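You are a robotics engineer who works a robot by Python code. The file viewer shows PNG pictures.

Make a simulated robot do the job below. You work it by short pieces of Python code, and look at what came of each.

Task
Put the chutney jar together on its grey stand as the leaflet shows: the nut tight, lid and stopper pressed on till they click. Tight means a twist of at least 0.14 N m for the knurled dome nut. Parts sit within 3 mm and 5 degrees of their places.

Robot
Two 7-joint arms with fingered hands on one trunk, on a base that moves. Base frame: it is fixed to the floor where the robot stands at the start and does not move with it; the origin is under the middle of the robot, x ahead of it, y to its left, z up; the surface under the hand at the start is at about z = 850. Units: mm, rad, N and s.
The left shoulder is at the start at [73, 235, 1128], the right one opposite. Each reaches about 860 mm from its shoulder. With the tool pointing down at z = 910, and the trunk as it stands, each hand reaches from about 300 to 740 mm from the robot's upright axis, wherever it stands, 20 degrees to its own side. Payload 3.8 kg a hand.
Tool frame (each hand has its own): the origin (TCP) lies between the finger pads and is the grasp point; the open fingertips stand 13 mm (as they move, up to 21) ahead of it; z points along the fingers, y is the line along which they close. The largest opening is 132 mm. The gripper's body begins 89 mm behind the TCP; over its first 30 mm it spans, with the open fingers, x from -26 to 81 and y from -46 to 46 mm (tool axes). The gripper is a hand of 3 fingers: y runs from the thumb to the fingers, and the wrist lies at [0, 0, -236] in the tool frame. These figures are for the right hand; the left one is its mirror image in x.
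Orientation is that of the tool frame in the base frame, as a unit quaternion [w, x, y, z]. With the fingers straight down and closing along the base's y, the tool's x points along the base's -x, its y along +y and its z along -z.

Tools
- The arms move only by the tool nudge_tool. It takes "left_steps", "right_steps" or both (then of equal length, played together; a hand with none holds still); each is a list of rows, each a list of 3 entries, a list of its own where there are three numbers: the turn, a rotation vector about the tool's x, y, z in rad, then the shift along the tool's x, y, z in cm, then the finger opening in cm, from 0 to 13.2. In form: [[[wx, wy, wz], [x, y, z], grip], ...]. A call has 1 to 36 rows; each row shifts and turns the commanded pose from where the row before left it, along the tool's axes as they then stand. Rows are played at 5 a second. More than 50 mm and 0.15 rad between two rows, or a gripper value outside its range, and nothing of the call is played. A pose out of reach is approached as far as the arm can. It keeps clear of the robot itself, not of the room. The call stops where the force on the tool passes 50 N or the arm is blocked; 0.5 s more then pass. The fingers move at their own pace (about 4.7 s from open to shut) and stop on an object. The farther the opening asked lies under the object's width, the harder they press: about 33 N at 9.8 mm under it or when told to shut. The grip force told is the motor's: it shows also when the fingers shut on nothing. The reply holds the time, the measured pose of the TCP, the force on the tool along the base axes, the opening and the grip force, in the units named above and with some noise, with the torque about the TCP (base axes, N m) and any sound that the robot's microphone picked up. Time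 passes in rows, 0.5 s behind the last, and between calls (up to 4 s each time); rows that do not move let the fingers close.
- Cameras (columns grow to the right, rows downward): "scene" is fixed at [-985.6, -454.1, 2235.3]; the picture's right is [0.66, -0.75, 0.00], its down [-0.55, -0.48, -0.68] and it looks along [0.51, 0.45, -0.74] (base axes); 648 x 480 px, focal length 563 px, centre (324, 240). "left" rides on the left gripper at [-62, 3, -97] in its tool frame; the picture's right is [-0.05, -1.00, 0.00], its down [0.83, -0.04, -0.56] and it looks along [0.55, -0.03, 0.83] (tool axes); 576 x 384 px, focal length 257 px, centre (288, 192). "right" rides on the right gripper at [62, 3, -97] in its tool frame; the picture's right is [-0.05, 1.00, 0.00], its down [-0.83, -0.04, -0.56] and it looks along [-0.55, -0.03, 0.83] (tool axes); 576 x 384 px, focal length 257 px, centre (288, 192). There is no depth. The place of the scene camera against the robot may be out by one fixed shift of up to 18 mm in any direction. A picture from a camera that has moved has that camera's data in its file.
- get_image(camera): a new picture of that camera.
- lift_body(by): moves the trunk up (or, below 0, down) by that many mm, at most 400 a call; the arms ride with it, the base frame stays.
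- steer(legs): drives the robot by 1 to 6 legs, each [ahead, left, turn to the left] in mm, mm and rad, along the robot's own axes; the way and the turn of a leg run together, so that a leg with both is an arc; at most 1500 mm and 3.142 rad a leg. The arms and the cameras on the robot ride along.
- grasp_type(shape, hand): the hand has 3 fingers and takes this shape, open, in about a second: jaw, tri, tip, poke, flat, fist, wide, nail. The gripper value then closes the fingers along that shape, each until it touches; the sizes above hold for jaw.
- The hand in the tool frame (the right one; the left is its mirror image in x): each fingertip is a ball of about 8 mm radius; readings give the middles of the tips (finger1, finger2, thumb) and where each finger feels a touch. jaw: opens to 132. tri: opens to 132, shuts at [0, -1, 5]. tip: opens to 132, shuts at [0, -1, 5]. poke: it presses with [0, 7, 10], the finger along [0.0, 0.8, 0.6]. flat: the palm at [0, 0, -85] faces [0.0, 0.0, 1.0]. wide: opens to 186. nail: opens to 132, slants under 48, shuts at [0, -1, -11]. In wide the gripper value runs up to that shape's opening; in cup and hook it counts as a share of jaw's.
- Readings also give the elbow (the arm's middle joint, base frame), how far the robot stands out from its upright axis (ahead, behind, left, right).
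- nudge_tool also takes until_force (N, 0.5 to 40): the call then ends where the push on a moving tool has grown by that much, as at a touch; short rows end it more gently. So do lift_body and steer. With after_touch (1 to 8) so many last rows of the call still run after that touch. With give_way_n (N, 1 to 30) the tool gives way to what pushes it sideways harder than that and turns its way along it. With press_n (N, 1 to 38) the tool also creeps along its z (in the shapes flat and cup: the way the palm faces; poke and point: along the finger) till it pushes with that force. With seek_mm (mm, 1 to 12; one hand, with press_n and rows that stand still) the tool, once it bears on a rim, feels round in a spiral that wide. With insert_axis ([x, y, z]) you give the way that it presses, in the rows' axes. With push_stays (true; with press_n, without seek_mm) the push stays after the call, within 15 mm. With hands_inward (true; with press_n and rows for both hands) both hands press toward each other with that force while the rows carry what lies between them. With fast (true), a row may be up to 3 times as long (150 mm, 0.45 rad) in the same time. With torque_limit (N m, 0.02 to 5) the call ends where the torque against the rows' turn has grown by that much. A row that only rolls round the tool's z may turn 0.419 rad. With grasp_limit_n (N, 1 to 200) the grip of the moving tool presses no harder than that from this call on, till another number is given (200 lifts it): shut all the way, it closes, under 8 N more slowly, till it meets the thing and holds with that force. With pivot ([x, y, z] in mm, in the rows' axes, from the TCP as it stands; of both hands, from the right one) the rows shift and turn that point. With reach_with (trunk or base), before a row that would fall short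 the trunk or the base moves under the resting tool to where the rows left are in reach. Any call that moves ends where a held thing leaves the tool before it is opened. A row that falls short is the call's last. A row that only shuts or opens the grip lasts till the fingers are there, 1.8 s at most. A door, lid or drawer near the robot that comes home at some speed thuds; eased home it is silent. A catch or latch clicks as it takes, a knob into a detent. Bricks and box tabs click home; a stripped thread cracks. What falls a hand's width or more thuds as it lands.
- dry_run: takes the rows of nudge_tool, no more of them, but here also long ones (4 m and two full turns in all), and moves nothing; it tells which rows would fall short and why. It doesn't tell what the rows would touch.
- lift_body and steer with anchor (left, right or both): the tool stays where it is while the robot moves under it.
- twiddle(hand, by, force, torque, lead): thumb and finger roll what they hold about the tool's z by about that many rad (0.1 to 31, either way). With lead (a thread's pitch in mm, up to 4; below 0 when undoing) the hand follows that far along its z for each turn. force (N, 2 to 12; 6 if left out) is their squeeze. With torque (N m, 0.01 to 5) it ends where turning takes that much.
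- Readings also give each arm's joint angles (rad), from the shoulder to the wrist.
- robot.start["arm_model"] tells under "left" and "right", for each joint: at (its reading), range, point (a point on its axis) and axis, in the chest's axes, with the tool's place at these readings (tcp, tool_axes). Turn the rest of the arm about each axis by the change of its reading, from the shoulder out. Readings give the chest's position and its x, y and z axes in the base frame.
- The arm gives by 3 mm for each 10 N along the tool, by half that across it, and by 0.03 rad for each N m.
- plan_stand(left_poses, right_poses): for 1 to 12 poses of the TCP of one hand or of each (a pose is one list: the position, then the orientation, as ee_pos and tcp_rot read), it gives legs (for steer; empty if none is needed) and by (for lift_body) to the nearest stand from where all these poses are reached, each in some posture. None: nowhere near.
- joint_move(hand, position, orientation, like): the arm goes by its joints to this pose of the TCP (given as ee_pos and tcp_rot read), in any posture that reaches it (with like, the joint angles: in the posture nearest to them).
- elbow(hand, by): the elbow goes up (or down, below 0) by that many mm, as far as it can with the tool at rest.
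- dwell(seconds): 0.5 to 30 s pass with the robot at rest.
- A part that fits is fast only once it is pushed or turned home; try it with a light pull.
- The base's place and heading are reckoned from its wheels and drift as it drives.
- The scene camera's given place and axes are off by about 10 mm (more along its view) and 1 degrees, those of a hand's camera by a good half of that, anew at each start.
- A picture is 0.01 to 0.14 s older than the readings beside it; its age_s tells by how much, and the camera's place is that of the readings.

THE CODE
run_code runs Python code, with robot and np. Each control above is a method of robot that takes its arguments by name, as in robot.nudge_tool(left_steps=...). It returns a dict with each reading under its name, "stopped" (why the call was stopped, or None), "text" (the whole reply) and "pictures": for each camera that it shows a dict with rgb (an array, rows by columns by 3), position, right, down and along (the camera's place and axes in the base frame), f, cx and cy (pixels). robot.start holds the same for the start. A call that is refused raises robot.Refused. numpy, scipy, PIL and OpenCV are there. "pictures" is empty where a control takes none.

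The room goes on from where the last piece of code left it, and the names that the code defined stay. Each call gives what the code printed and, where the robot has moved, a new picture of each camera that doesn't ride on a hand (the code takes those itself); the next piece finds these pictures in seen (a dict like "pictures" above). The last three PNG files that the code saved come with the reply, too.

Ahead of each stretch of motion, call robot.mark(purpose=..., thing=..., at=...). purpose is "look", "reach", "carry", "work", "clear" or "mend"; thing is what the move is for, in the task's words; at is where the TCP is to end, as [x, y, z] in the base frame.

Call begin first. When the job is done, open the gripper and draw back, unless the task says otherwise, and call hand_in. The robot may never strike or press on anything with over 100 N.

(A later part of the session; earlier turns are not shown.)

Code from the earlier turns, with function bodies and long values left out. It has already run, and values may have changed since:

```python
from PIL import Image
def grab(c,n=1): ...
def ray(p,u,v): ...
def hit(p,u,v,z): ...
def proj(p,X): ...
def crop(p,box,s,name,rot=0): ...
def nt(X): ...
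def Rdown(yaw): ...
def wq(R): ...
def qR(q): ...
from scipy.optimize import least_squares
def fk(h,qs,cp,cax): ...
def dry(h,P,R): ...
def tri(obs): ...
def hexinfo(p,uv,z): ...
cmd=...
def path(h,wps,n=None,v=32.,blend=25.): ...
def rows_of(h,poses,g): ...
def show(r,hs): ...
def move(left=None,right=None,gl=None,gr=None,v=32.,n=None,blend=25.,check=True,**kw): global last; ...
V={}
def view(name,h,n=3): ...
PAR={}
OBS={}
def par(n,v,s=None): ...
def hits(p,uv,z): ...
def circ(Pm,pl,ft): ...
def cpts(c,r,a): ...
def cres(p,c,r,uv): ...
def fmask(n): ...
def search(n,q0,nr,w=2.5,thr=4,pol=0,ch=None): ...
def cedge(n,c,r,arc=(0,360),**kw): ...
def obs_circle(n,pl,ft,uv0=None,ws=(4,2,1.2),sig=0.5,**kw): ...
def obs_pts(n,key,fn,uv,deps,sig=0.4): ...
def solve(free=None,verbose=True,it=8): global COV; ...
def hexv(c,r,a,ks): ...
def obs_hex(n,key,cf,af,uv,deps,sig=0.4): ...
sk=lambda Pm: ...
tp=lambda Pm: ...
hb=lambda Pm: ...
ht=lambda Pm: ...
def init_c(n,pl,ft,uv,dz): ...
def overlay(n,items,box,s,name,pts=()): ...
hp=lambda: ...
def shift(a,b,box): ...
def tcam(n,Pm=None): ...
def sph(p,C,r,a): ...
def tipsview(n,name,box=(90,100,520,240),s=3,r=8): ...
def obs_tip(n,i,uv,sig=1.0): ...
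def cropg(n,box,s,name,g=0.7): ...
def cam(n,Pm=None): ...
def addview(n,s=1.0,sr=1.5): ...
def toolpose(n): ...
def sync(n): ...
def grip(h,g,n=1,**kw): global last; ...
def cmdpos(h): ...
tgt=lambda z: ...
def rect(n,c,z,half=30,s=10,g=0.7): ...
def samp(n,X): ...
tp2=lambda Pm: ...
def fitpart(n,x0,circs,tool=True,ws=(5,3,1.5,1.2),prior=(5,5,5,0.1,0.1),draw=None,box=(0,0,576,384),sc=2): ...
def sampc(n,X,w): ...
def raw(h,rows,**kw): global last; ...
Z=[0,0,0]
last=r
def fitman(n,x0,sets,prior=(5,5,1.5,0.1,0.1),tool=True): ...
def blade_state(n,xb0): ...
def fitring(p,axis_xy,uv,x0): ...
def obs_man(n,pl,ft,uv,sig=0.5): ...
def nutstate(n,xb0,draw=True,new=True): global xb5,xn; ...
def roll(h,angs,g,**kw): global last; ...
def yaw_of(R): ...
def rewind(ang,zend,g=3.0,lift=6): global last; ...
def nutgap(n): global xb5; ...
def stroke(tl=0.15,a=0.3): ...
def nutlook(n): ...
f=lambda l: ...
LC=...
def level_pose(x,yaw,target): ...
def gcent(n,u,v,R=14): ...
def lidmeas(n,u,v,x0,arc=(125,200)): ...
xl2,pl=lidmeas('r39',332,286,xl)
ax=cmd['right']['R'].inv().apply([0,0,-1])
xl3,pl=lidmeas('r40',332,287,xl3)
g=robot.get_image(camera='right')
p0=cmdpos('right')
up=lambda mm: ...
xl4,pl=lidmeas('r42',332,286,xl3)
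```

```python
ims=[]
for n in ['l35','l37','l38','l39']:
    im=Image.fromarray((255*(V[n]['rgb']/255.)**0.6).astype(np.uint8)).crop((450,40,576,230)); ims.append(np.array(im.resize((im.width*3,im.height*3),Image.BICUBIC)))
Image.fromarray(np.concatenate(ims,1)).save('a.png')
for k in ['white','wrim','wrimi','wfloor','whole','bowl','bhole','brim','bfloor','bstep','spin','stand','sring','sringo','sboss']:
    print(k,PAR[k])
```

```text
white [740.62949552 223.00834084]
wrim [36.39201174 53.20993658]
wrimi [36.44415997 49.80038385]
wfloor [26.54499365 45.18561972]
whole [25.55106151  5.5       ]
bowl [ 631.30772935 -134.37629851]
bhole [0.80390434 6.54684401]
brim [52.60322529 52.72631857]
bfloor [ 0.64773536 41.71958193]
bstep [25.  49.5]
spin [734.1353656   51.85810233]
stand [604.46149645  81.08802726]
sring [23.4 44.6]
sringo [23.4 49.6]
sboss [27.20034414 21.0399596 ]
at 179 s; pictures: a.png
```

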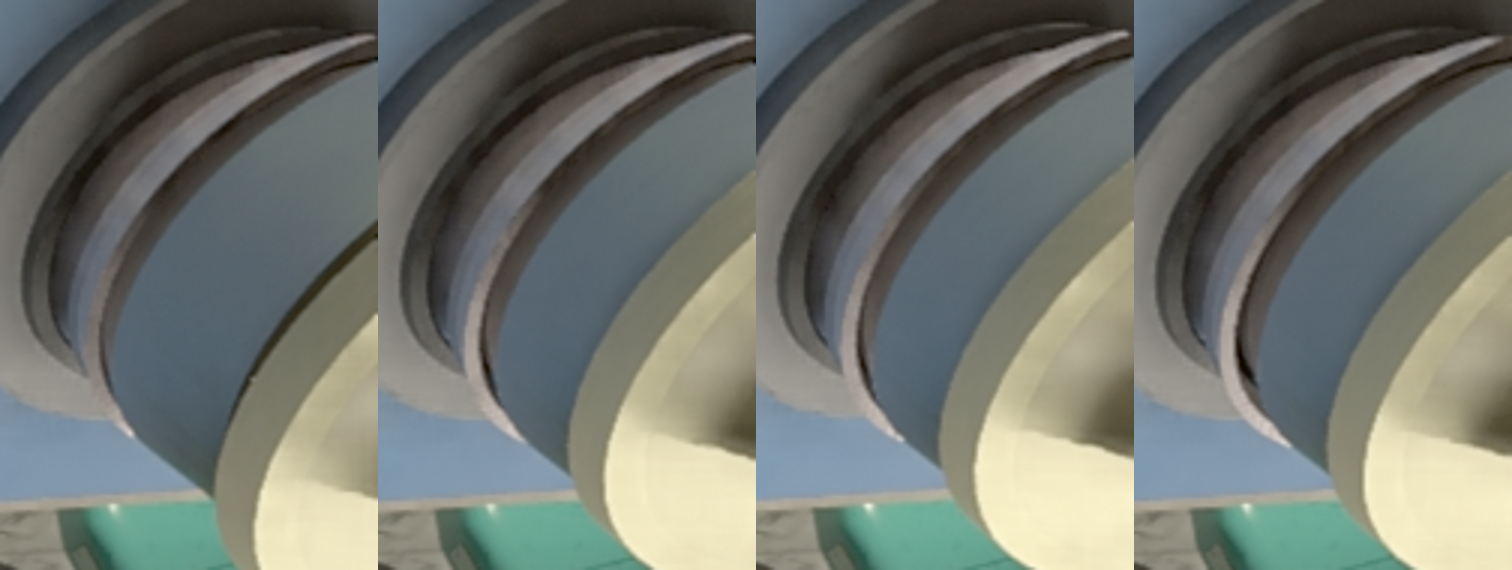

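```python
cmd['right']['p']=cmdpos('right'); p0=cmd['right']['p'].copy()
robot.mark(purpose='work',thing='lid',at=[604,80,997])
r=move(right=[(p0+[-0.5,1.2,-1.8],None)],n=2)
view('r43','right'); addview('r43')
xl5,pl=lidmeas('r43',332,286,xl4)
```

```text
t 179.7 stopped None
  right pos [603.3, 80.9, 997.1] cmd [603.9  79.9 995.5] rot [0.024, 0.196, 0.98, 0.02] F [1.4, -0.7, 1.7] T [-0.01, 0.02, -0.02] w 38.4 gf 16.3
    tips [[11.9, 27.8, 5.0], [-11.6, 27.0, 5.0], [0.2, -26.5, 4.1]] elbow [538.4, -217.4, 1182.2] t=-5 q [2.065, 0.483, -1.162, 1.513, 1.656, -1.695, 0.318]
  > right_touch: [[8.1, 24.3, 7.7], [-9.4, 22.0, 5.5], [1.3, -20.7, 4.3]]
  > right joints allow a turn about the tool's z of: [2.618, -3.316]
r43 cam [ 542.3  103.4 1093.3] mount [ 61.1   2.  -98.7]
r43 stand srim n 28 c [604.2  80.1 881.4] r 65.02 rms 0.15
v_r43 [ 0.31  0.84 -0.45  0.42  0.15  0.94] +- [0.4 0.4 0.5 1.4 1.3 1.1]
bad {('L1', 'sock'): 1.1, ('R1', 'tip'): 1.8, ('l2', 'hb'): 1.3, ('l2', 'ht'): 1.2, ('r3', 'tip'): 1.1, ('R0', 'lid', 'lt'): 1.1, ('r3', 'lid', 'lb'): 1.1}
fit r43 [ 0.89 -0.37 36.36] tilt deg [2.8 2. ] sd [0.04 0.05 0.09 0.   0.  ] [(46, -0.34), (53, 0.53), (21, -0.23), (29, -0.12)]
tcp [603.82163259  80.37872847 998.26561537] lid [604.84048969  81.49962614 961.92712165] [ 0.00319297 -0.00092802 -0.99999447]
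at 180 s; pictures: scene
```

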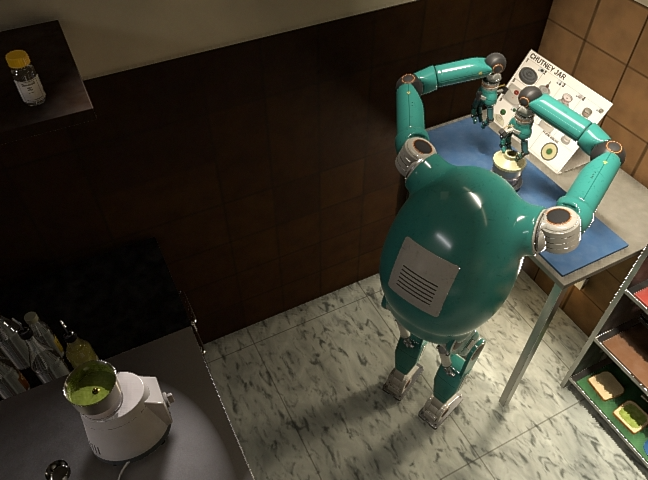

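```python
robot.mark(purpose='clear',thing='lid',at=[590,-110,1070])
r=grip('right',5.4,1)
cmd['right']['p']=cmdpos('right'); cmd['left']['p']=cmdpos('left'); print(cmd['right']['p'],cmd['left']['p'])
```

```text
t 180.8 stopped None
  right pos [603.7, 79.9, 994.7] cmd [603.9  79.9 995.5] rot [0.024, 0.196, 0.98, 0.019] F [0.0, 0.2, 0.2] T [0.02, 0.02, -0.02] w 54.2 gf 0.0
    tips [[12.6, 35.1, 5.1], [-12.3, 35.5, 4.6], [0.4, -35.4, 4.8]] elbow [538.4, -217.4, 1182.2] t=-5 q [2.063, 0.483, -1.164, 1.515, 1.656, -1.695, 0.316]
  > left_mean force: [0.03, -0.18, 0.03]
  > right_mean force: [0.35, -0.34, 0.66]
  > right joints allow a turn about the tool's z of: [2.618, -3.316]
[603.41044442  79.66566848 996.0256442 ] [690.36542408 257.7876037  999.33333333]
at 181 s; pictures: scene
```

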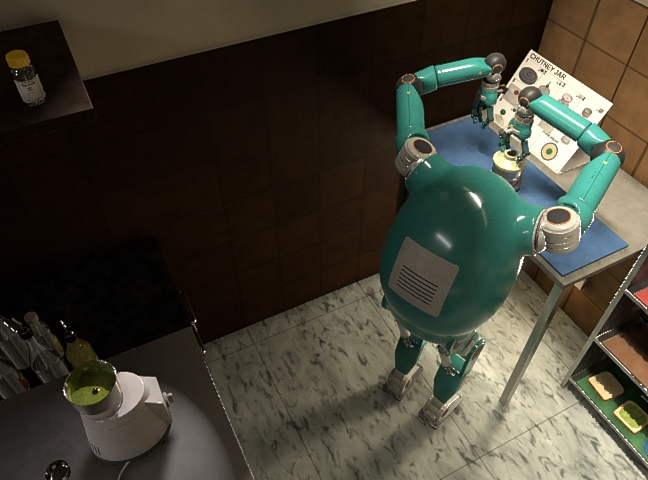

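```python
def camat(tn,p,R):
    t=tcam(tn); c=dict(t); c['position']=np.array(p)+R.apply(t['position'])
    for k in ['right','down','along']: c[k]=R.apply(t[k])
    return c
for p,y in [((590,-110,1070),0),((610,-100,1080),0.0),((620,-100,1090),0.1),((630,-100,1080),0.2),((640,-110,1080),0.25)]:
    c=camat('r43',p,Rdown(y)); print(p,y,proj(c,np.array([[604.8,81.5,998.7],[604.8,81.5,1011]])).round())
view('r44','right'); cropg('r44',(0,0,576,384),2,'b.png',0.7)
print(PAR['green'],PAR['gtop'],PAR['mat'])
W={'right':[((603.4,79.7,1045),None),((625,-105,1090),Rdown(0.1))],'left':[((738,170,985),Rdown(-0.4)),((737.6,108,930),Rdown(-0.4))]}
PS={h:path(h,w,n=10) for h,w in W.items()}
a={h+'_steps':rows_of(h,PS[h],5.4) for h in W}
print(robot.dry_run(**a)['text'])
for a_,b_ in zip(PS['right'],PS['left']): print(a_[0].round(),b_[0].round())
```

```text
(590, -110, 1070) 0 [[581. 129.]
 [599. 136.]]
(610, -100, 1080) 0.0 [[568.  96.]
 [586. 101.]]
(620, -100, 1090) 0.1 [[550. 104.]
 [566. 109.]]
(630, -100, 1080) 0.2 [[557. 120.]
 [573. 126.]]
(640, -110, 1080) 0.25 [[572. 122.]
 [589. 128.]]
r44 cam [ 542.7  105.5 1091.9] mount [ 62.3   4.8 -99.6]
[737.75094016 107.19461635] [19.61239153 18.17602618] [865.17269336]
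every row is in reach
left fingertips at the last pose, as now bent (base frame): [[755.0, 119.0, 925.0], [733.0, 128.0, 924.0], [731.0, 90.0, 926.0]]
right fingertips at the last pose, as now bent (base frame): [[609.0, -71.0, 1085.0], [633.0, -69.0, 1085.0], [629.0, -141.0, 1086.0]]
[ 603.   80. 1007.] [694. 250. 998.]
[ 604.   78. 1029.] [703. 235. 996.]
[ 605.   65. 1047.] [713. 216. 992.]
[ 608.   39. 1055.] [723. 197. 989.]
[ 611.   11. 1062.] [732. 178. 985.]
[ 615.  -17. 1068.] [737. 161. 975.]
[ 618.  -44. 1075.] [738. 144. 962.]
[ 621.  -72. 1082.] [738. 128. 947.]
[ 624.  -94. 1087.] [738. 115. 936.]
[ 625. -105. 1090.] [738. 108. 930.]
at 181 s; pictures: scene, b.png
```

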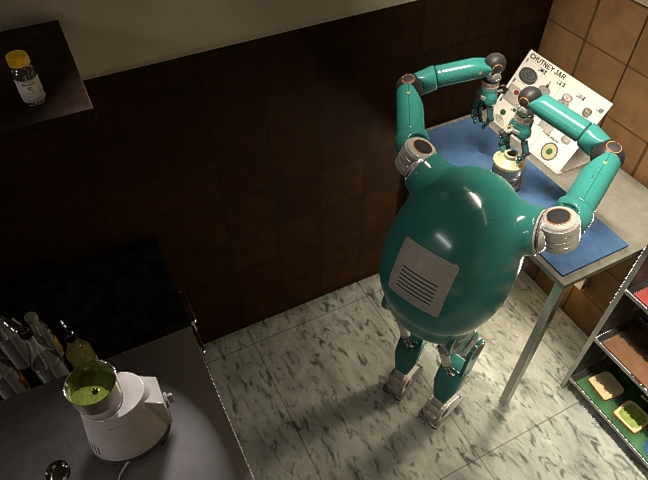

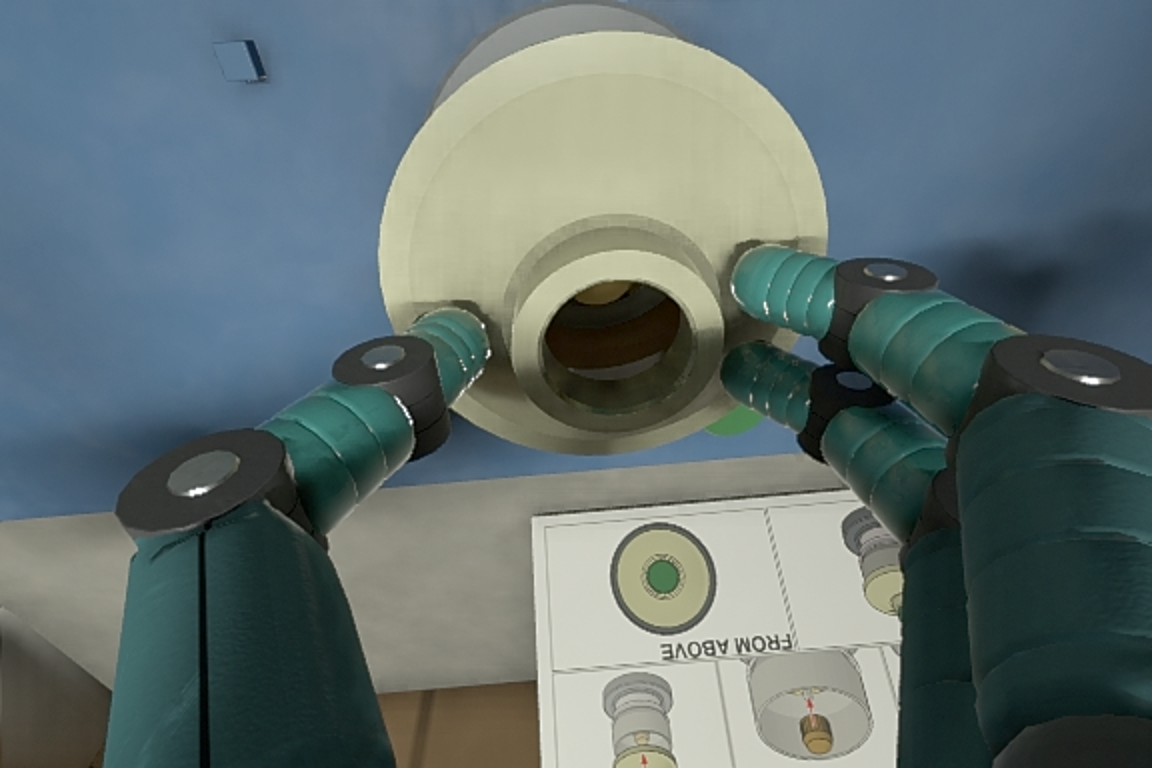

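```python
robot.mark(purpose='reach',thing='stopper',at=[738,107,885])
r=move(right=[((603.4,79.7,1048),None),((612,-105,1088),Rdown(0.1))],left=[((736,170,985),Rdown(-0.4)),((737.6,108,925),Rdown(-0.4))],n=11,gl=5.2,gr=5.4)
view('l40','left'); addview('l40'); view('r45','right'); addview('r45')
cropg('l40',(0,0,576,384),2,'a.png',0.7)
cropg('r45',(0,0,576,384),2,'b.png',0.7)
```

```text
t 183.5 stopped None
  left pos [739.6, 108.4, 924.5] cmd [737.6 108.  925. ] rot [0.0, 0.196, 0.981, 0.0] F [-0.6, 0.1, -0.2] T [0.01, 0.02, 0.0] w 51.1 gf 0.0
    tips [[-10.9, 34.1, 5.0], [12.0, 33.5, 6.2], [0.6, -34.4, 4.5]] elbow [531.4, 322.7, 1132.6] t=494 q [1.833, 0.759, -1.164, 1.264, -1.59, 1.669, -1.065]
  right pos [608.6, -105.2, 1088.4] cmd [ 612. -105. 1088.] rot [0.002, -0.05, 0.999, -0.001] F [0.3, -0.5, -0.6] T [0.02, -0.02, 0.0] w 54.6 gf 0.0
    tips [[12.6, 35.1, 5.1], [-12.3, 35.5, 4.6], [0.4, -35.4, 4.8]] elbow [492.6, -372.2, 1243.7] t=-165 q [2.157, 1.012, -1.176, 1.714, 1.943, -1.806, -0.422]
  > left joints allow a turn about the tool's z of: [1.92, -4.014]
  > right joints allow a turn about the tool's z of: [3.84, -2.618]
l40 cam [ 797.2   88.4 1022.5] mount [-60.9   3.7 -98. ]
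r45 cam [ 546.7 -109.3 1186.3] mount [ 61.6   1.9 -98.1]
at 183 s; pictures: scene, a.png, b.png
```

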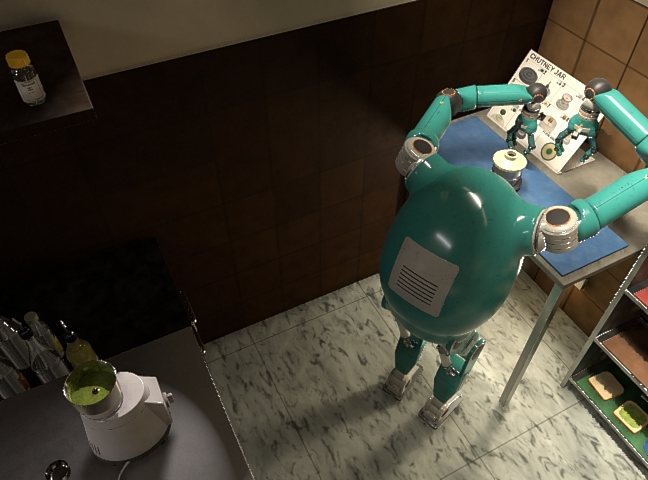

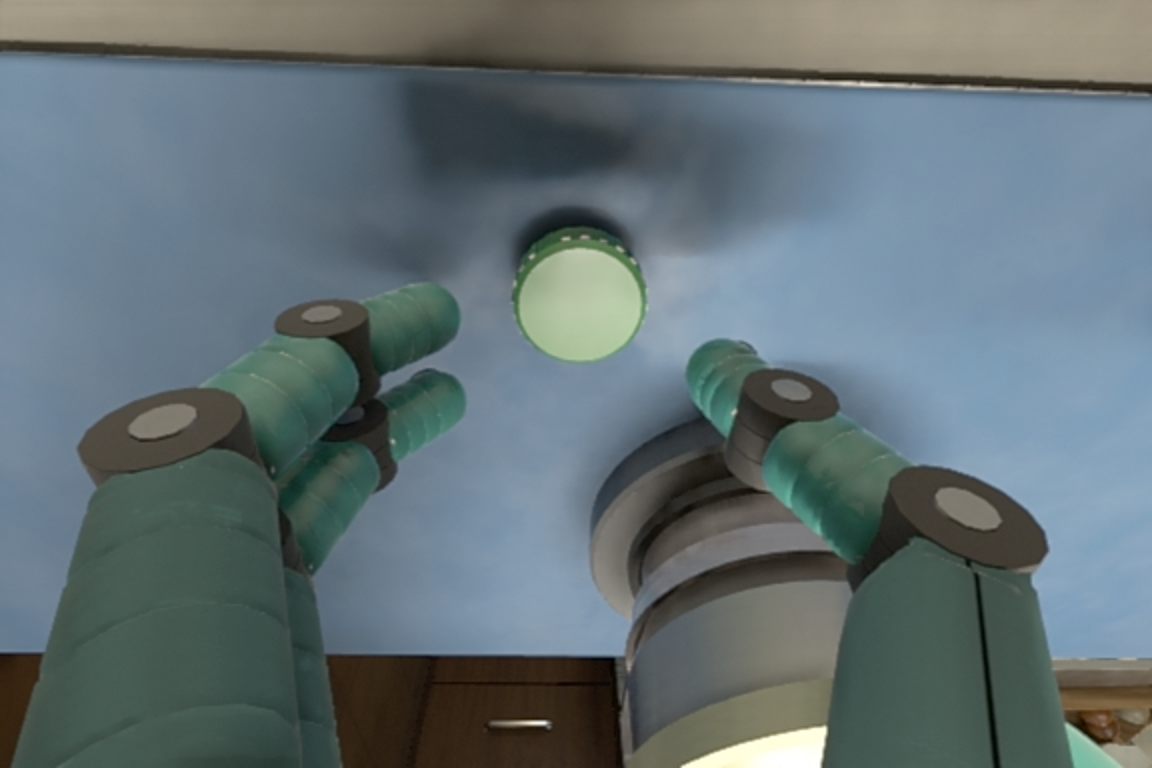

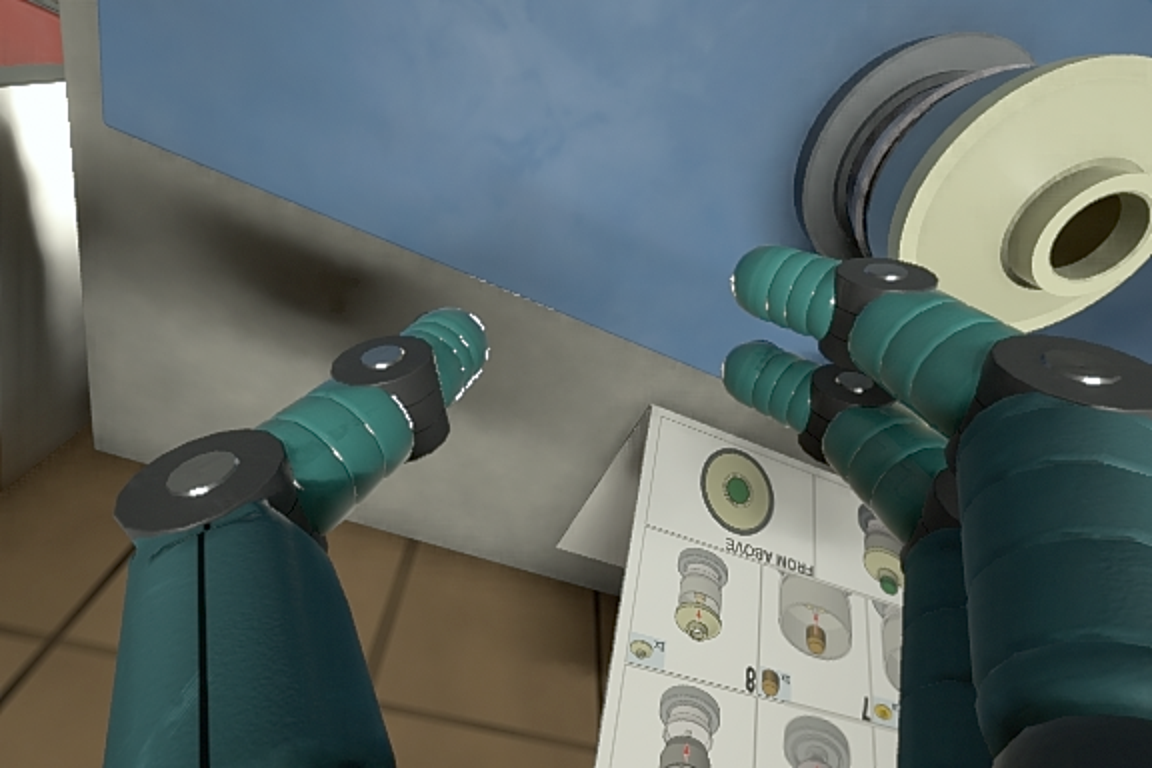

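```python
obs_circle('l40','green','gtop',pol=-1,ch=[1,0,0],ws=(4,2,1.2),thr=3)
obs_circle('l40','stand','srim',pol=-1,ch=[1,0,-1],ws=(3,2,1.2),thr=2,arc=(60,110))
obs_circle('r45','stand','srim',pol=-1,ch=[1,0,-1],ws=(3,2,1.2),thr=2,arc=(160,310))
obs_pts('r45','leafc',lambda Pm:Pm['leafc'][None],gcent('r45',368,245),['leafc'],0.25)
solve(verbose=['v_l40','v_r45','green','gtop','mat'])
pt,Rt=toolpose('l40'); print(pt,Rt.apply([0,0,1]),cmdpos('left'))
c,r_=circ(PAR,'green','gtop'); print(c,r_,Rt.inv().apply(c-pt))
cropg('l40',(245,95,335,190),10,'a.png',0.6)
overlay('l40',[('green','gtop'),(c-[0,0,11],19.2),(c-[0,0,19.6],16.5)],(245,95,335,190),10,'b.png')
print([k for k in OBS if 'green' in k])
```

```text
l40 green gtop n 73 c [736.5 107.6 884.8] r 18.13 rms 0.10
l40 stand srim n 18 c [602.5  77.8 881.4] r 68.71 rms 0.10
r45 stand srim n 60 c [604.8  80.3 881.4] r 65.22 rms 0.20
mat [865.18] +- [0.8]
green [737.78 107.13] +- [0.3 0.3]
gtop [19.56 18.14] +- [0.3 0.1]
v_l40 [ 1.03 -0.38 -0.04 -0.15 -0.67  0.44] +- [0.4 0.4 0.5 1.5 1.4 1.2]
v_r45 [-0.17  0.86 -0.35  0.45  0.09 -0.45] +- [0.5 0.5 0.6 1.3 1.2 1.2]
bad {('L1', 'sock'): 1.1, ('R1', 'tip'): 1.8, ('l2', 'hb'): 1.3, ('l2', 'ht'): 1.2, ('r3', 'tip'): 1.1, ('R0', 'lid', 'lt'): 1.1, ('r3', 'lid', 'lb'): 1.1}
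[739.78460068 108.93490926 925.45883407] [-0.00092225 -0.00242726 -0.99999663] [738.54570491 107.25292127 925.23333333]
[737.78095998 107.13298345 884.73959963] 18.14155958620297 [ 1.15694426 -2.32969017 40.72531878]
[('r2', 'green', 'gtop'), ('l2', 'green', 'gtop'), ('l4', 'green', 'gtop'), ('l40', 'green', 'gtop')]
at 183 s; pictures: scene, a.png, b.png
```

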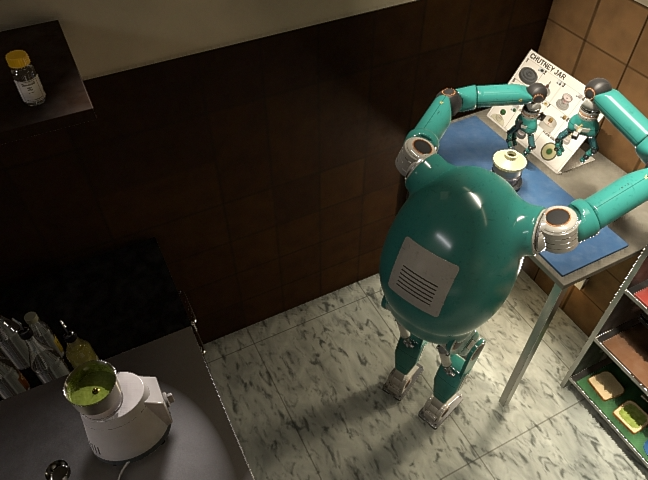

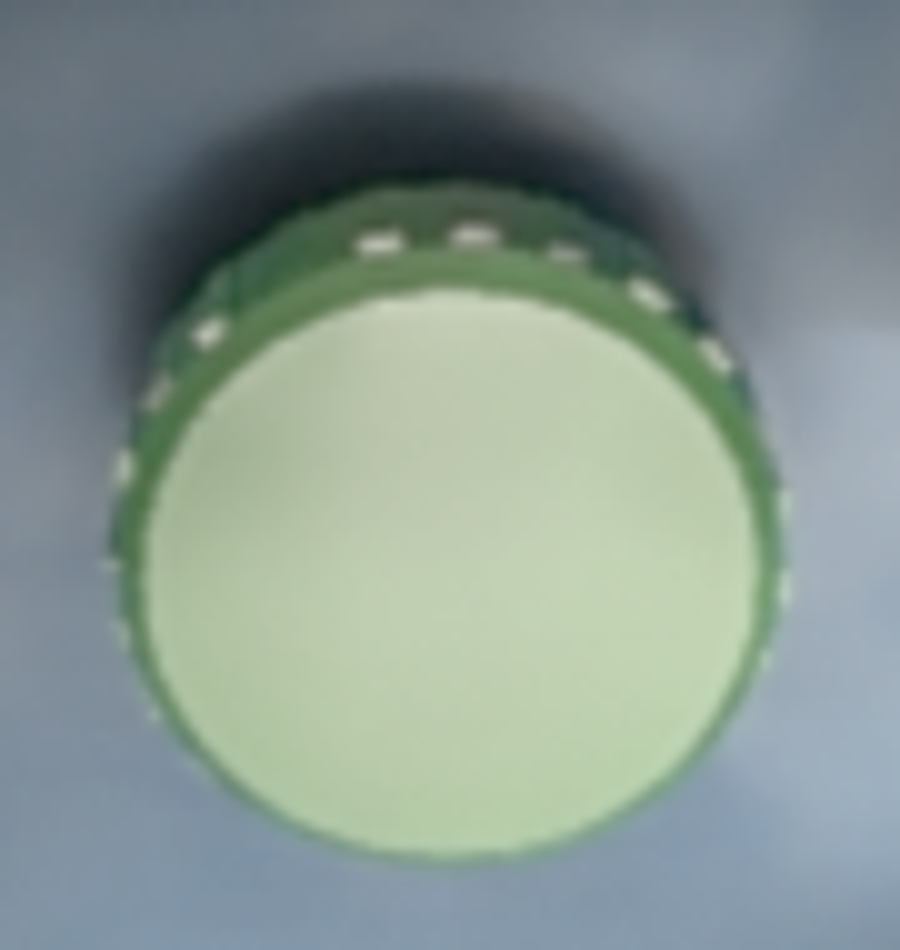

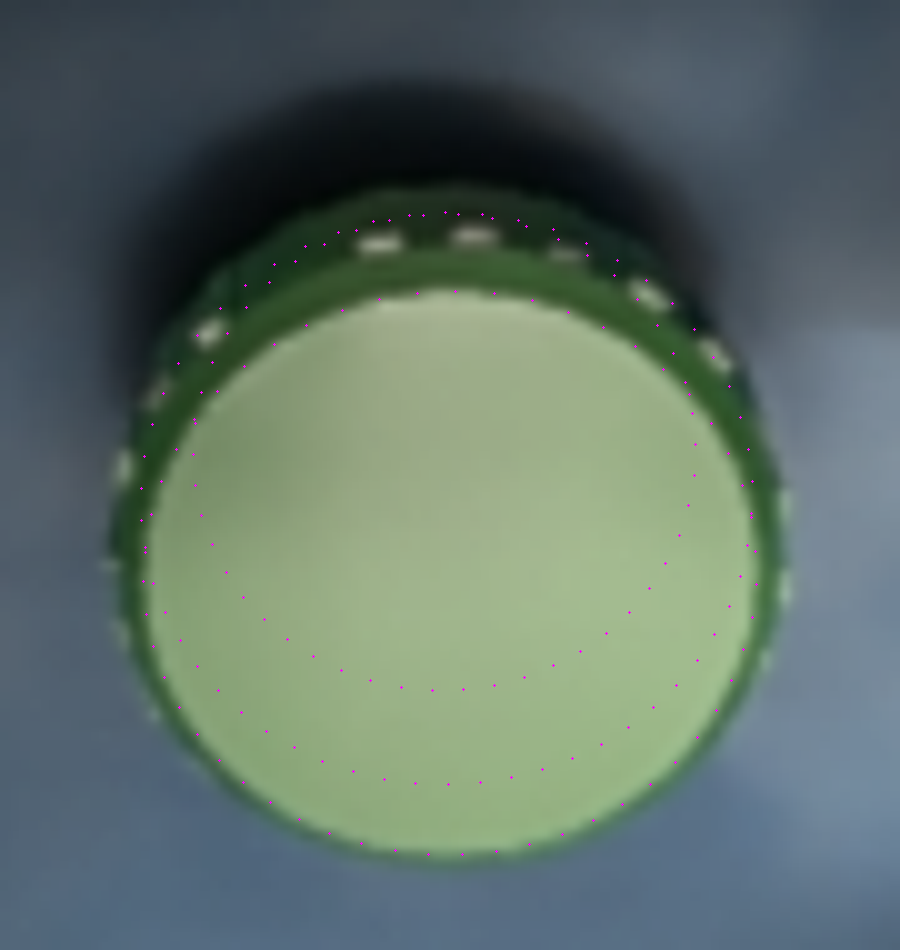

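```python
del OBS[('l40','stand','srim')]
R=cmd['left']['R']; p0=cmd['left']['p'].copy()
d=R.apply([0.5,-2.7,0]); 
r=move(left=[(p0+d+[0,0,-20],None),(p0+d+[0,0,-40],None)],n=4,blend=5)
view('l41','left'); addview('l41')
GC=[(0,18.14,dict(pol=-1,ch=[1,0,0],thr=3))]
pt1=np.array(last['left_ee_pos'])
xg=fitpart('l41',[0.6,0.5,0.7,0,0],GC,tool=True,ws=(8,5,3,1.5),prior=(5,5,5,0.01,0.01),draw='a.png',box=(190,110,400,260),sc=5)
```

```text
t 184.7 stopped None
  left pos [736.9, 105.8, 885.3] cmd [736.1 105.7 885. ] rot [-0.001, 0.197, 0.98, 0.0] F [-0.4, -0.3, 0.4] T [-0.02, 0.02, -0.01] w 51.1 gf 0.0
    tips [[-10.9, 34.1, 5.0], [12.0, 33.5, 6.2], [0.6, -34.4, 4.5]] elbow [532.7, 322.8, 1112.0] t=495 q [1.773, 0.745, -1.187, 1.279, -1.627, 1.607, -1.054]
  > left joints allow a turn about the tool's z of: [1.92, -4.014]
l41 cam [795.5  86.6 982.4] mount [-61.3   4.9 -97.2]
fit l41 [-2.14  0.97 -0.17] tilt deg [0.3 7.8] sd [0.27 0.09 0.47 0.01 0.02] [(45, 0.04)]
at 185 s; pictures: scene, a.png
```

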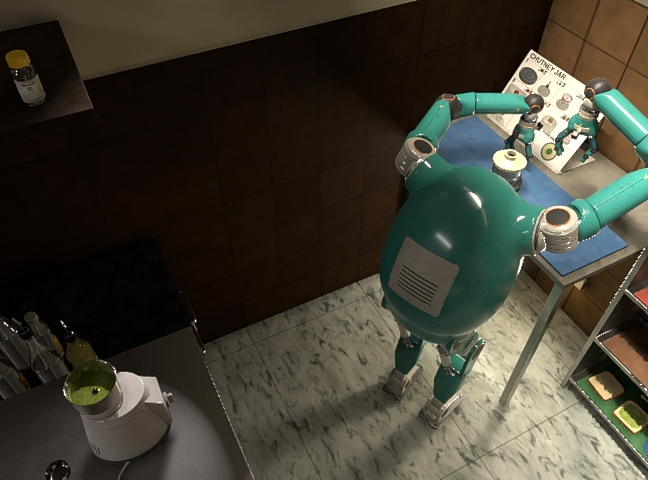

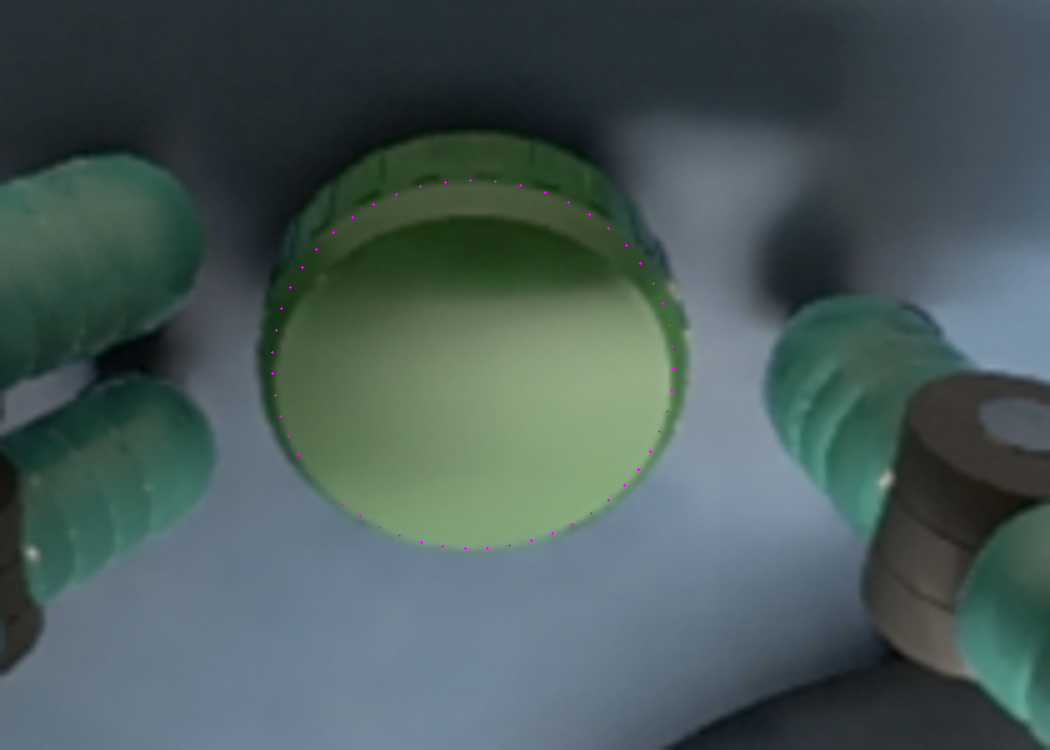

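```python
GC=[(0,18.14,dict(pol=-1,ch=[1,0,0],thr=3,arcs=[(-115,-30),(30,115)])),(0,18.14,dict(pol=1,ch=[1,0,0],thr=2,arcs=[(135,225)]))]
xg=fitpart('l41',[-0.3,0.9,0.7,0,0],GC,tool=True,ws=(3,2,1.5),prior=(5,5,5,0.002,0.002),draw='a.png',box=(190,110,400,260),sc=5)
# chamfer lower edge and band bottom from picked pixels
p=tcam('l41'); box=np.array([190,110])
def fitring(pts,x0):
    uv=np.array(pts)/5+box
    def f(x):
        out=[]
        for u in uv:
            dvec=p['along']+p['right']*(u[0]-p['cx'])/p['f']+p['down']*(u[1]-p['cy'])/p['f']
            X=p['position']+dvec*(xg[2]+x[0]-p['position'][2])/dvec[2]; out.append(np.linalg.norm(X[:2]-xg[:2])-x[1])
        return np.r_[out,(x-x0)*[0.01,0.3]]
    s=least_squares(f,np.array(x0,float)); return s.x.round(1),s.fun.round(1)
print(fitring([(470,182),(259,360),(686,370),(590,211),(355,213)],[3,19.8]))
print(fitring([(470,131),(385,150),(560,150)],[11,20.4]))
for n in ['r2','l2','l4']:
    u=proj(cam(n),np.array([737.8,107.1,875])); print(n,u,cam(n)['position'])
```

```text
fit l41 [0.61 0.84 1.06] tilt deg [ 0. -0.] sd [0.16 0.06 0.26 0.   0.  ] [(26, 0.02), (13, -0.13)]
(array([ 2.5, 20. ]), array([-0. ,  0.1, -0.1,  0.1, -0. , -0. ,  0.1]))
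(array([13.6, 20.3]), array([ 0.1, -0. , -0.1,  0. , -0. ]))
r2 [388.56966836 166.91606009] [ 566.61776355   13.73404048 1159.59994569]
l2 [466.85556529  67.18859138] [ 799.47521158  277.21722779 1148.98733634]
l4 [466.36454123  93.94125468] [ 803.14007321  210.0089143  1045.68351724]
at 185 s; pictures: a.png
```

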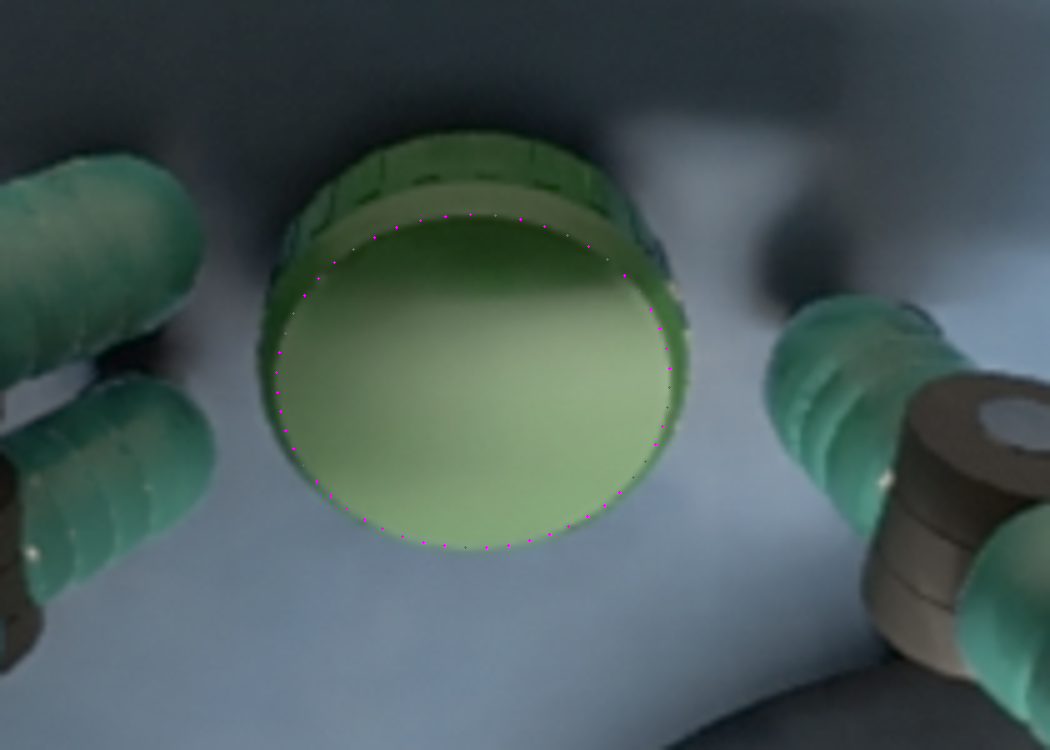

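```python
r=raw('left',[[Z,[0,0,0.26],4.6],[Z,Z,0],[Z,Z,0]],grasp_limit_n=14)
view('l42','left'); addview('l42')
xg2=fitpart('l42',xg+[0,0,-2.5,0,0],GC,tool=True,ws=(3,2,1.5),prior=(5,5,5,0.05,0.05),draw='a.png',box=(190,110,400,260),sc=5)
```

```text
t 186.3 stopped None
  left pos [737.6, 105.7, 882.9] cmd [736.2 105.7 882.6] rot [-0.001, 0.197, 0.98, 0.0] F [-0.7, 1.0, -0.6] T [-0.02, -0.02, 0.02] w 33.2 gf 14.0
    tips [[-12.3, 24.3, 5.4], [12.5, 23.8, 5.0], [-0.4, -24.2, 4.4]] elbow [533.0, 324.4, 1109.0] t=497 q [1.772, 0.745, -1.187, 1.283, -1.628, 1.604, -1.052]
  > left_mean force: [0.01, -0.1, 0.28]
  > left_touch: [[-10.1, 18.9, 5.0], [10.0, 18.4, 4.2], [-1.1, -17.9, 4.2]]
  > right_mean force: [-0.17, -0.28, 0.03]
  > left joints allow a turn about the tool's z of: [1.92, -4.014]
l42 cam [796.5  85.6 980.5] mount [-61.9   4.2 -97.7]
fit l42 [-0.25  1.29 -1.76] tilt deg [ 0.1 -1.1] sd [0.4  0.11 0.68 0.01 0.02] [(12, 0.01), (13, 0.01)]
at 186 s; pictures: scene, a.png
```

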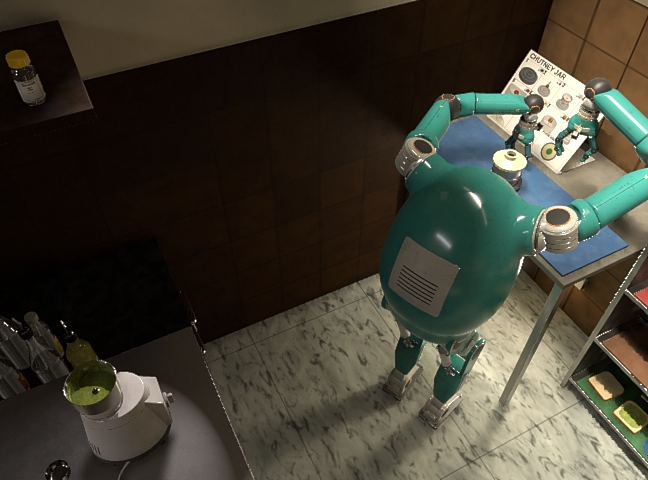

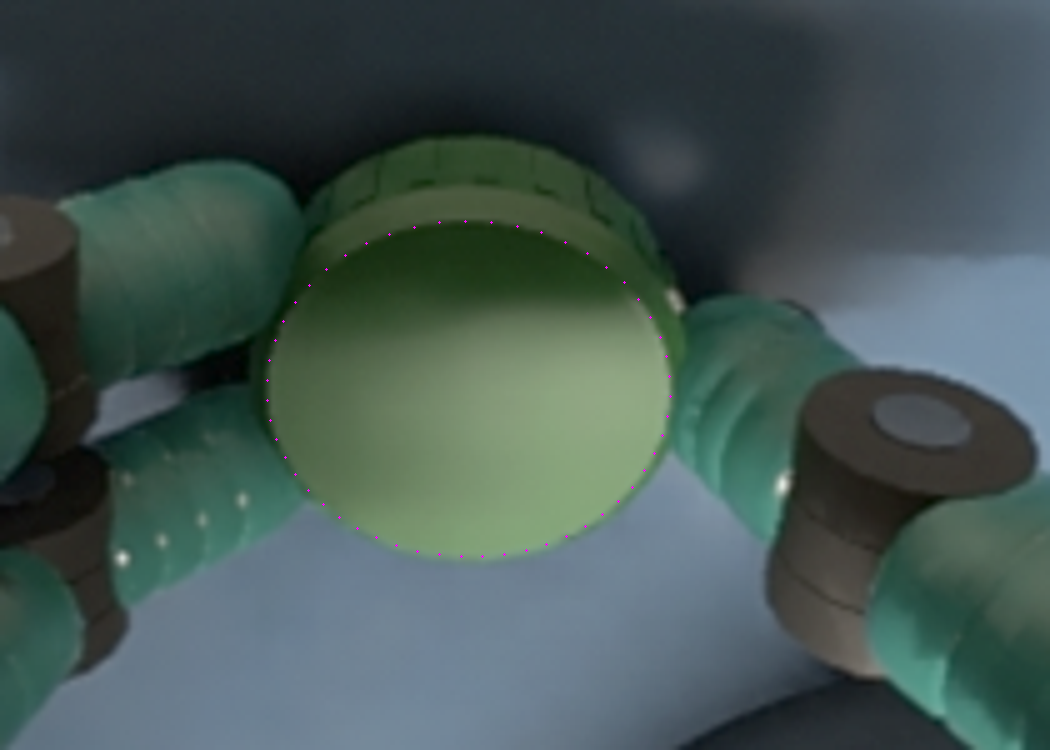

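```python
robot.mark(purpose='carry',thing='stopper',at=[605,81,1012])
r=raw('left',[[Z,[0,0,-d/10],0] for d in (1.5,3,6,9,6)])
view('l43','left'); addview('l43')
GC2=[(0,18.14,dict(pol=-1,ch=[1,0,0],thr=1.5,arcs=[(-110,110)])),(0,18.14,dict(pol=1,ch=[1,0,0],thr=2,arcs=[(135,225)]))]
xg3=fitpart('l43',xg2,GC2,tool=True,ws=(3,2,1.5),prior=(5,5,5,0.05,0.05),draw='a.png',box=(190,110,400,260),sc=5)
```

```text
t 187.7 stopped None
  left pos [737.3, 105.2, 907.5] cmd [736.5 105.7 908.3] rot [-0.001, 0.196, 0.981, 0.0] F [-0.6, 0.5, -0.5] T [-0.06, -0.03, 0.0] w 33.1 gf 14.1
    tips [[-12.3, 24.3, 5.4], [12.5, 23.8, 5.0], [-0.4, -24.2, 4.4]] elbow [533.9, 322.7, 1123.6] t=495 q [1.808, 0.75, -1.173, 1.274, -1.606, 1.642, -1.054]
  > left_touch: [[-9.7, 19.2, 4.3], [8.5, 18.4, 4.7], [1.0, -18.7, 4.3]]
  > left joints allow a turn about the tool's z of: [1.92, -4.014]
l43 cam [ 797.4   84.6 1004.2] mount [-63.2   4.  -96.8]
fit l43 [ 0.04  1.19 -1.34] tilt deg [ 0.7 -0.3] sd [0.43 0.12 0.75 0.01 0.01] [(22, 0.0), (13, 0.0)]
at 188 s; pictures: scene, a.png
```

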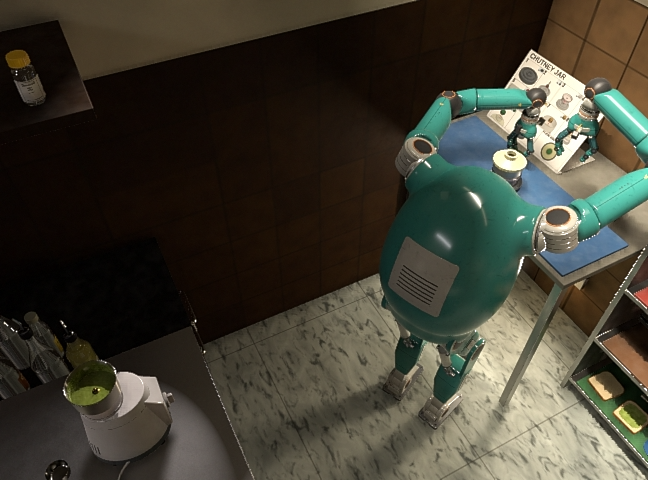

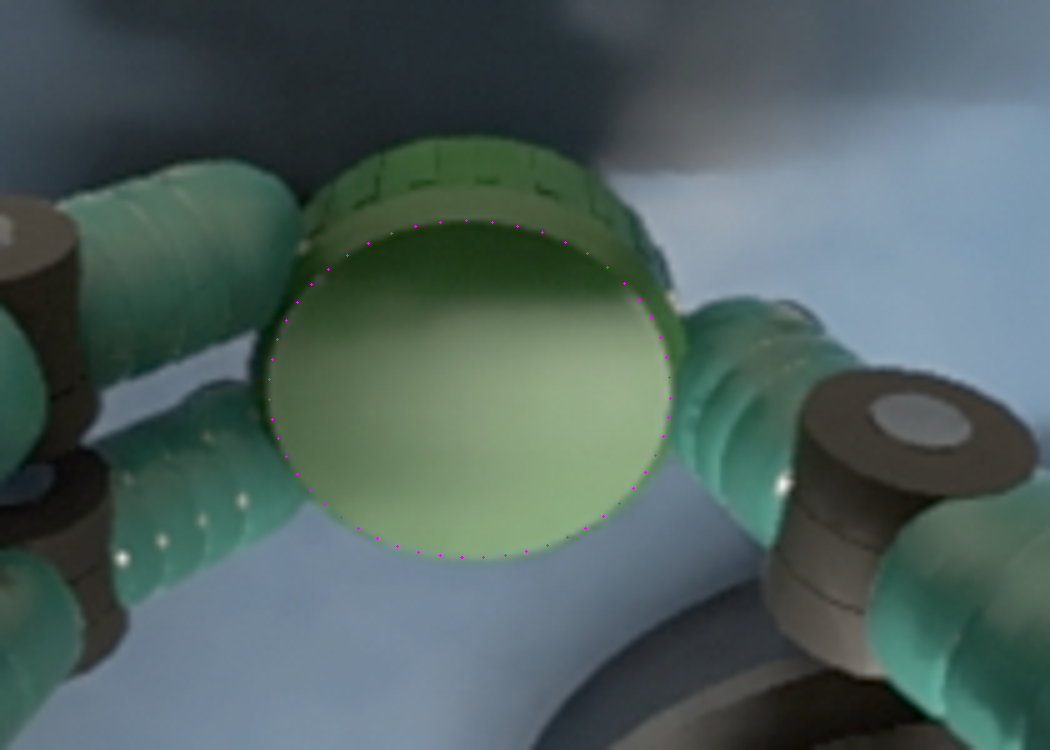

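```python
r=move(left=[((728,104,1005),None),((690,97,1046),None),((618,83,1046),None),((604.3,80.3,1034),None)],v=30,blend=22)
view('l44','left'); addview('l44'); view('r46','right'); addview('r46')
cropg('l44',(0,0,576,384),2,'a.png',0.8)
cropg('r46',(440,20,576,180),6,'b.png',0.7)
```

```text
t 190.1 stopped None
  left pos [603.4, 81.4, 1033.9] cmd [ 604.3   80.3 1034. ] rot [0.001, 0.197, 0.98, 0.0] F [1.3, 1.0, 0.5] T [0.02, 0.0, -0.04] w 33.1 gf 14.2
    tips [[-12.3, 24.3, 5.4], [12.5, 23.8, 5.0], [-0.4, -24.2, 4.4]] elbow [506.6, 356.2, 1213.9] t=517 q [2.053, 0.946, -1.175, 1.785, -1.286, 1.731, -0.63]
  > left_touch: [[-10.0, 18.9, 5.4], [8.7, 19.5, 5.5], [-0.5, -18.4, 3.9]]
  > left joints allow a turn about the tool's z of: [2.443, -4.189]
l44 cam [ 663.2   60.1 1133.1] mount [-63.6   3.5 -99.1]
r46 cam [ 547.9 -108.1 1185.7] mount [ 61.8   3.4 -96.4]
at 190 s; pictures: scene, a.png, b.png
```

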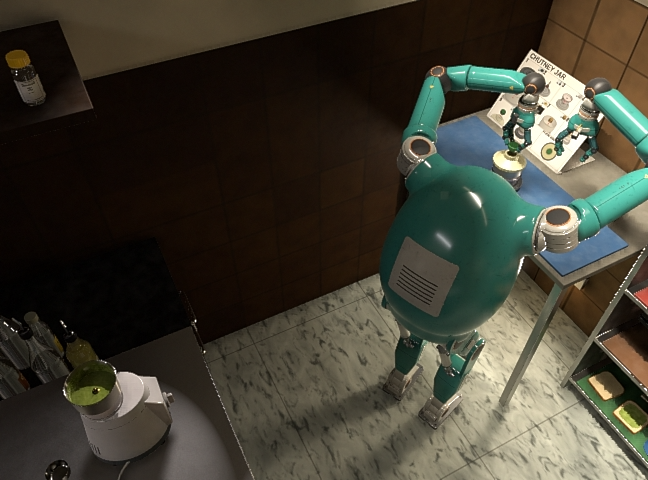

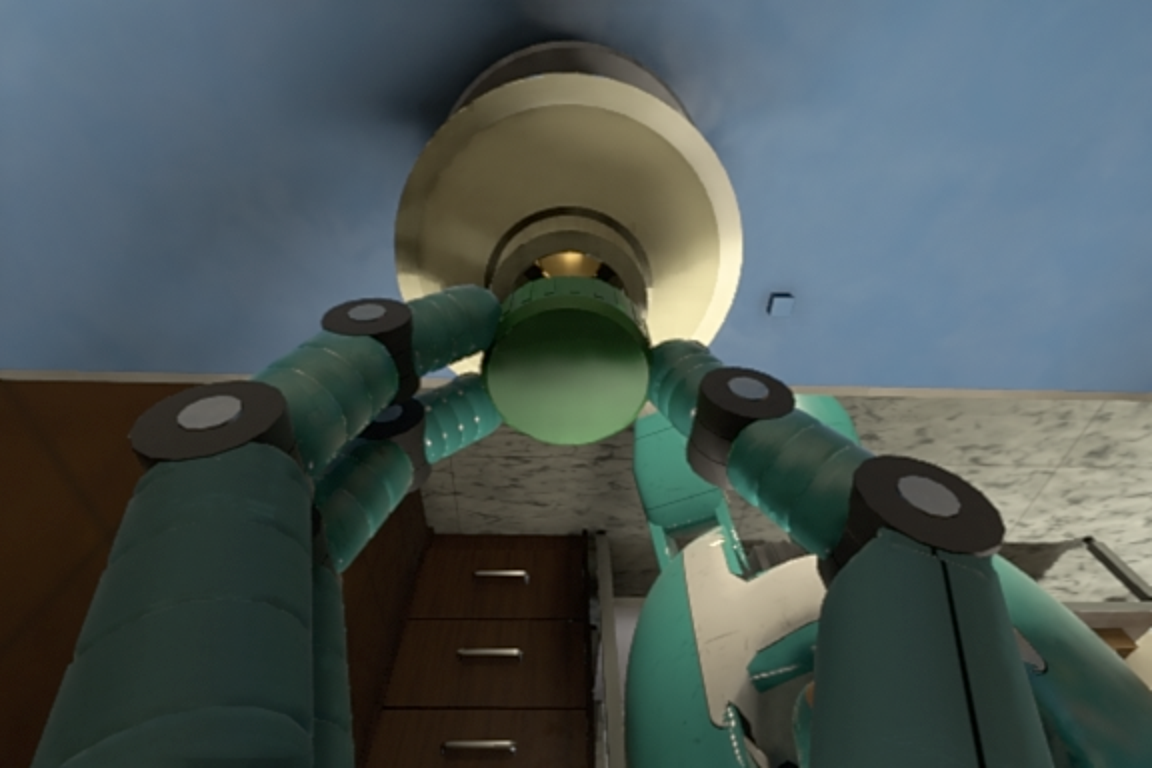

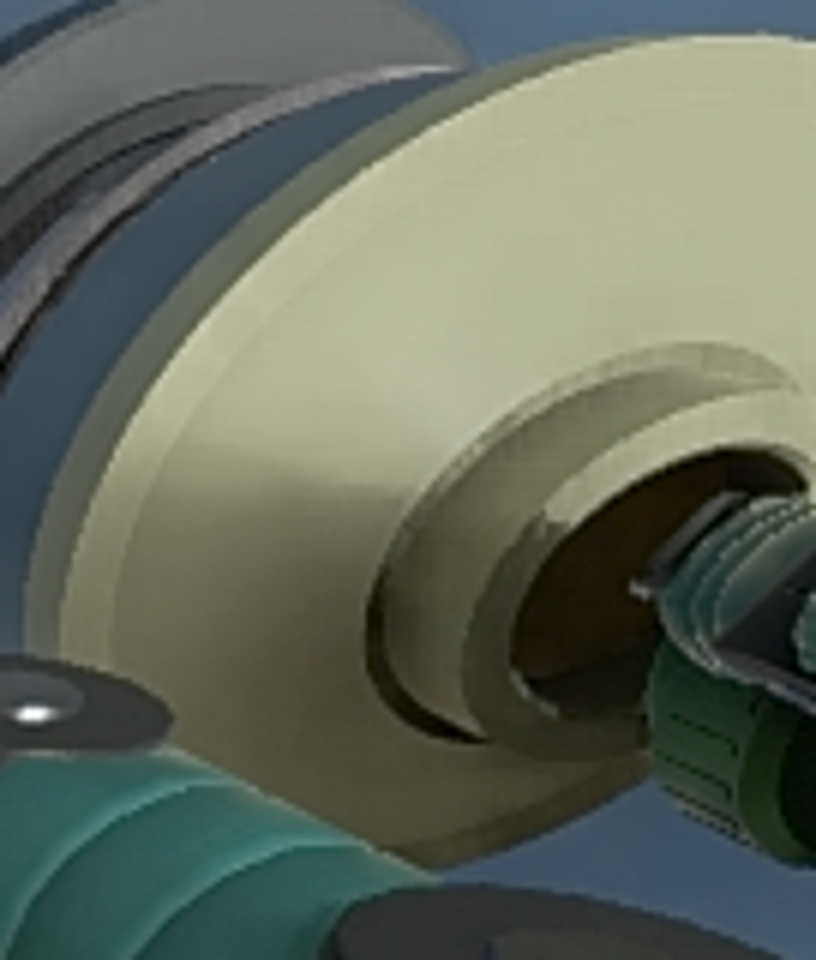

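```python
LL=[(8.6,57.4,dict(pol=-1,ch=[1,0,-0.5],thr=4,arcs=[(62,130),(130,235),(235,300)])),(8.5,49.9,dict(thr=1.5,pol=1,arcs=[(120,250)])),(36.8,23.2,dict(thr=2,pol=1,arcs=[(130,230)])),(36.8,16.7,dict(thr=3,arcs=[(125,235)]))]
xs=fitpart('l44',[0,1,72,0,0],LL,tool=True,ws=(5,3,1.5,1.2),prior=(5,5,5,0.005,0.005),draw='a.png',box=(180,20,400,240),sc=5)
xg4=fitpart('l44',xg3,GC2,tool=True,ws=(2,1.5),prior=(5,5,5,0.05,0.05),draw='b.png',box=(190,110,400,260),sc=5)
pt,Rt=toolpose('l44'); print(pt+Rt.apply(xs[:3]))
```

```text
fit l44 [-0.16  1.09 73.44] tilt deg [-0.1 -0.3] sd [0.06 0.06 0.25 0.   0.  ] [(51, -0.1), (25, 0.25), (20, -0.36), (15, 0.44)]
fit l44 [ 0.09  1.2  -1.46] tilt deg [0.6 0.5] sd [0.36 0.09 0.61 0.01 0.01] [(23, 0.0), (14, 0.03)]
[605.39264738  82.02026496 962.64133554]
at 190 s; pictures: a.png, b.png
```

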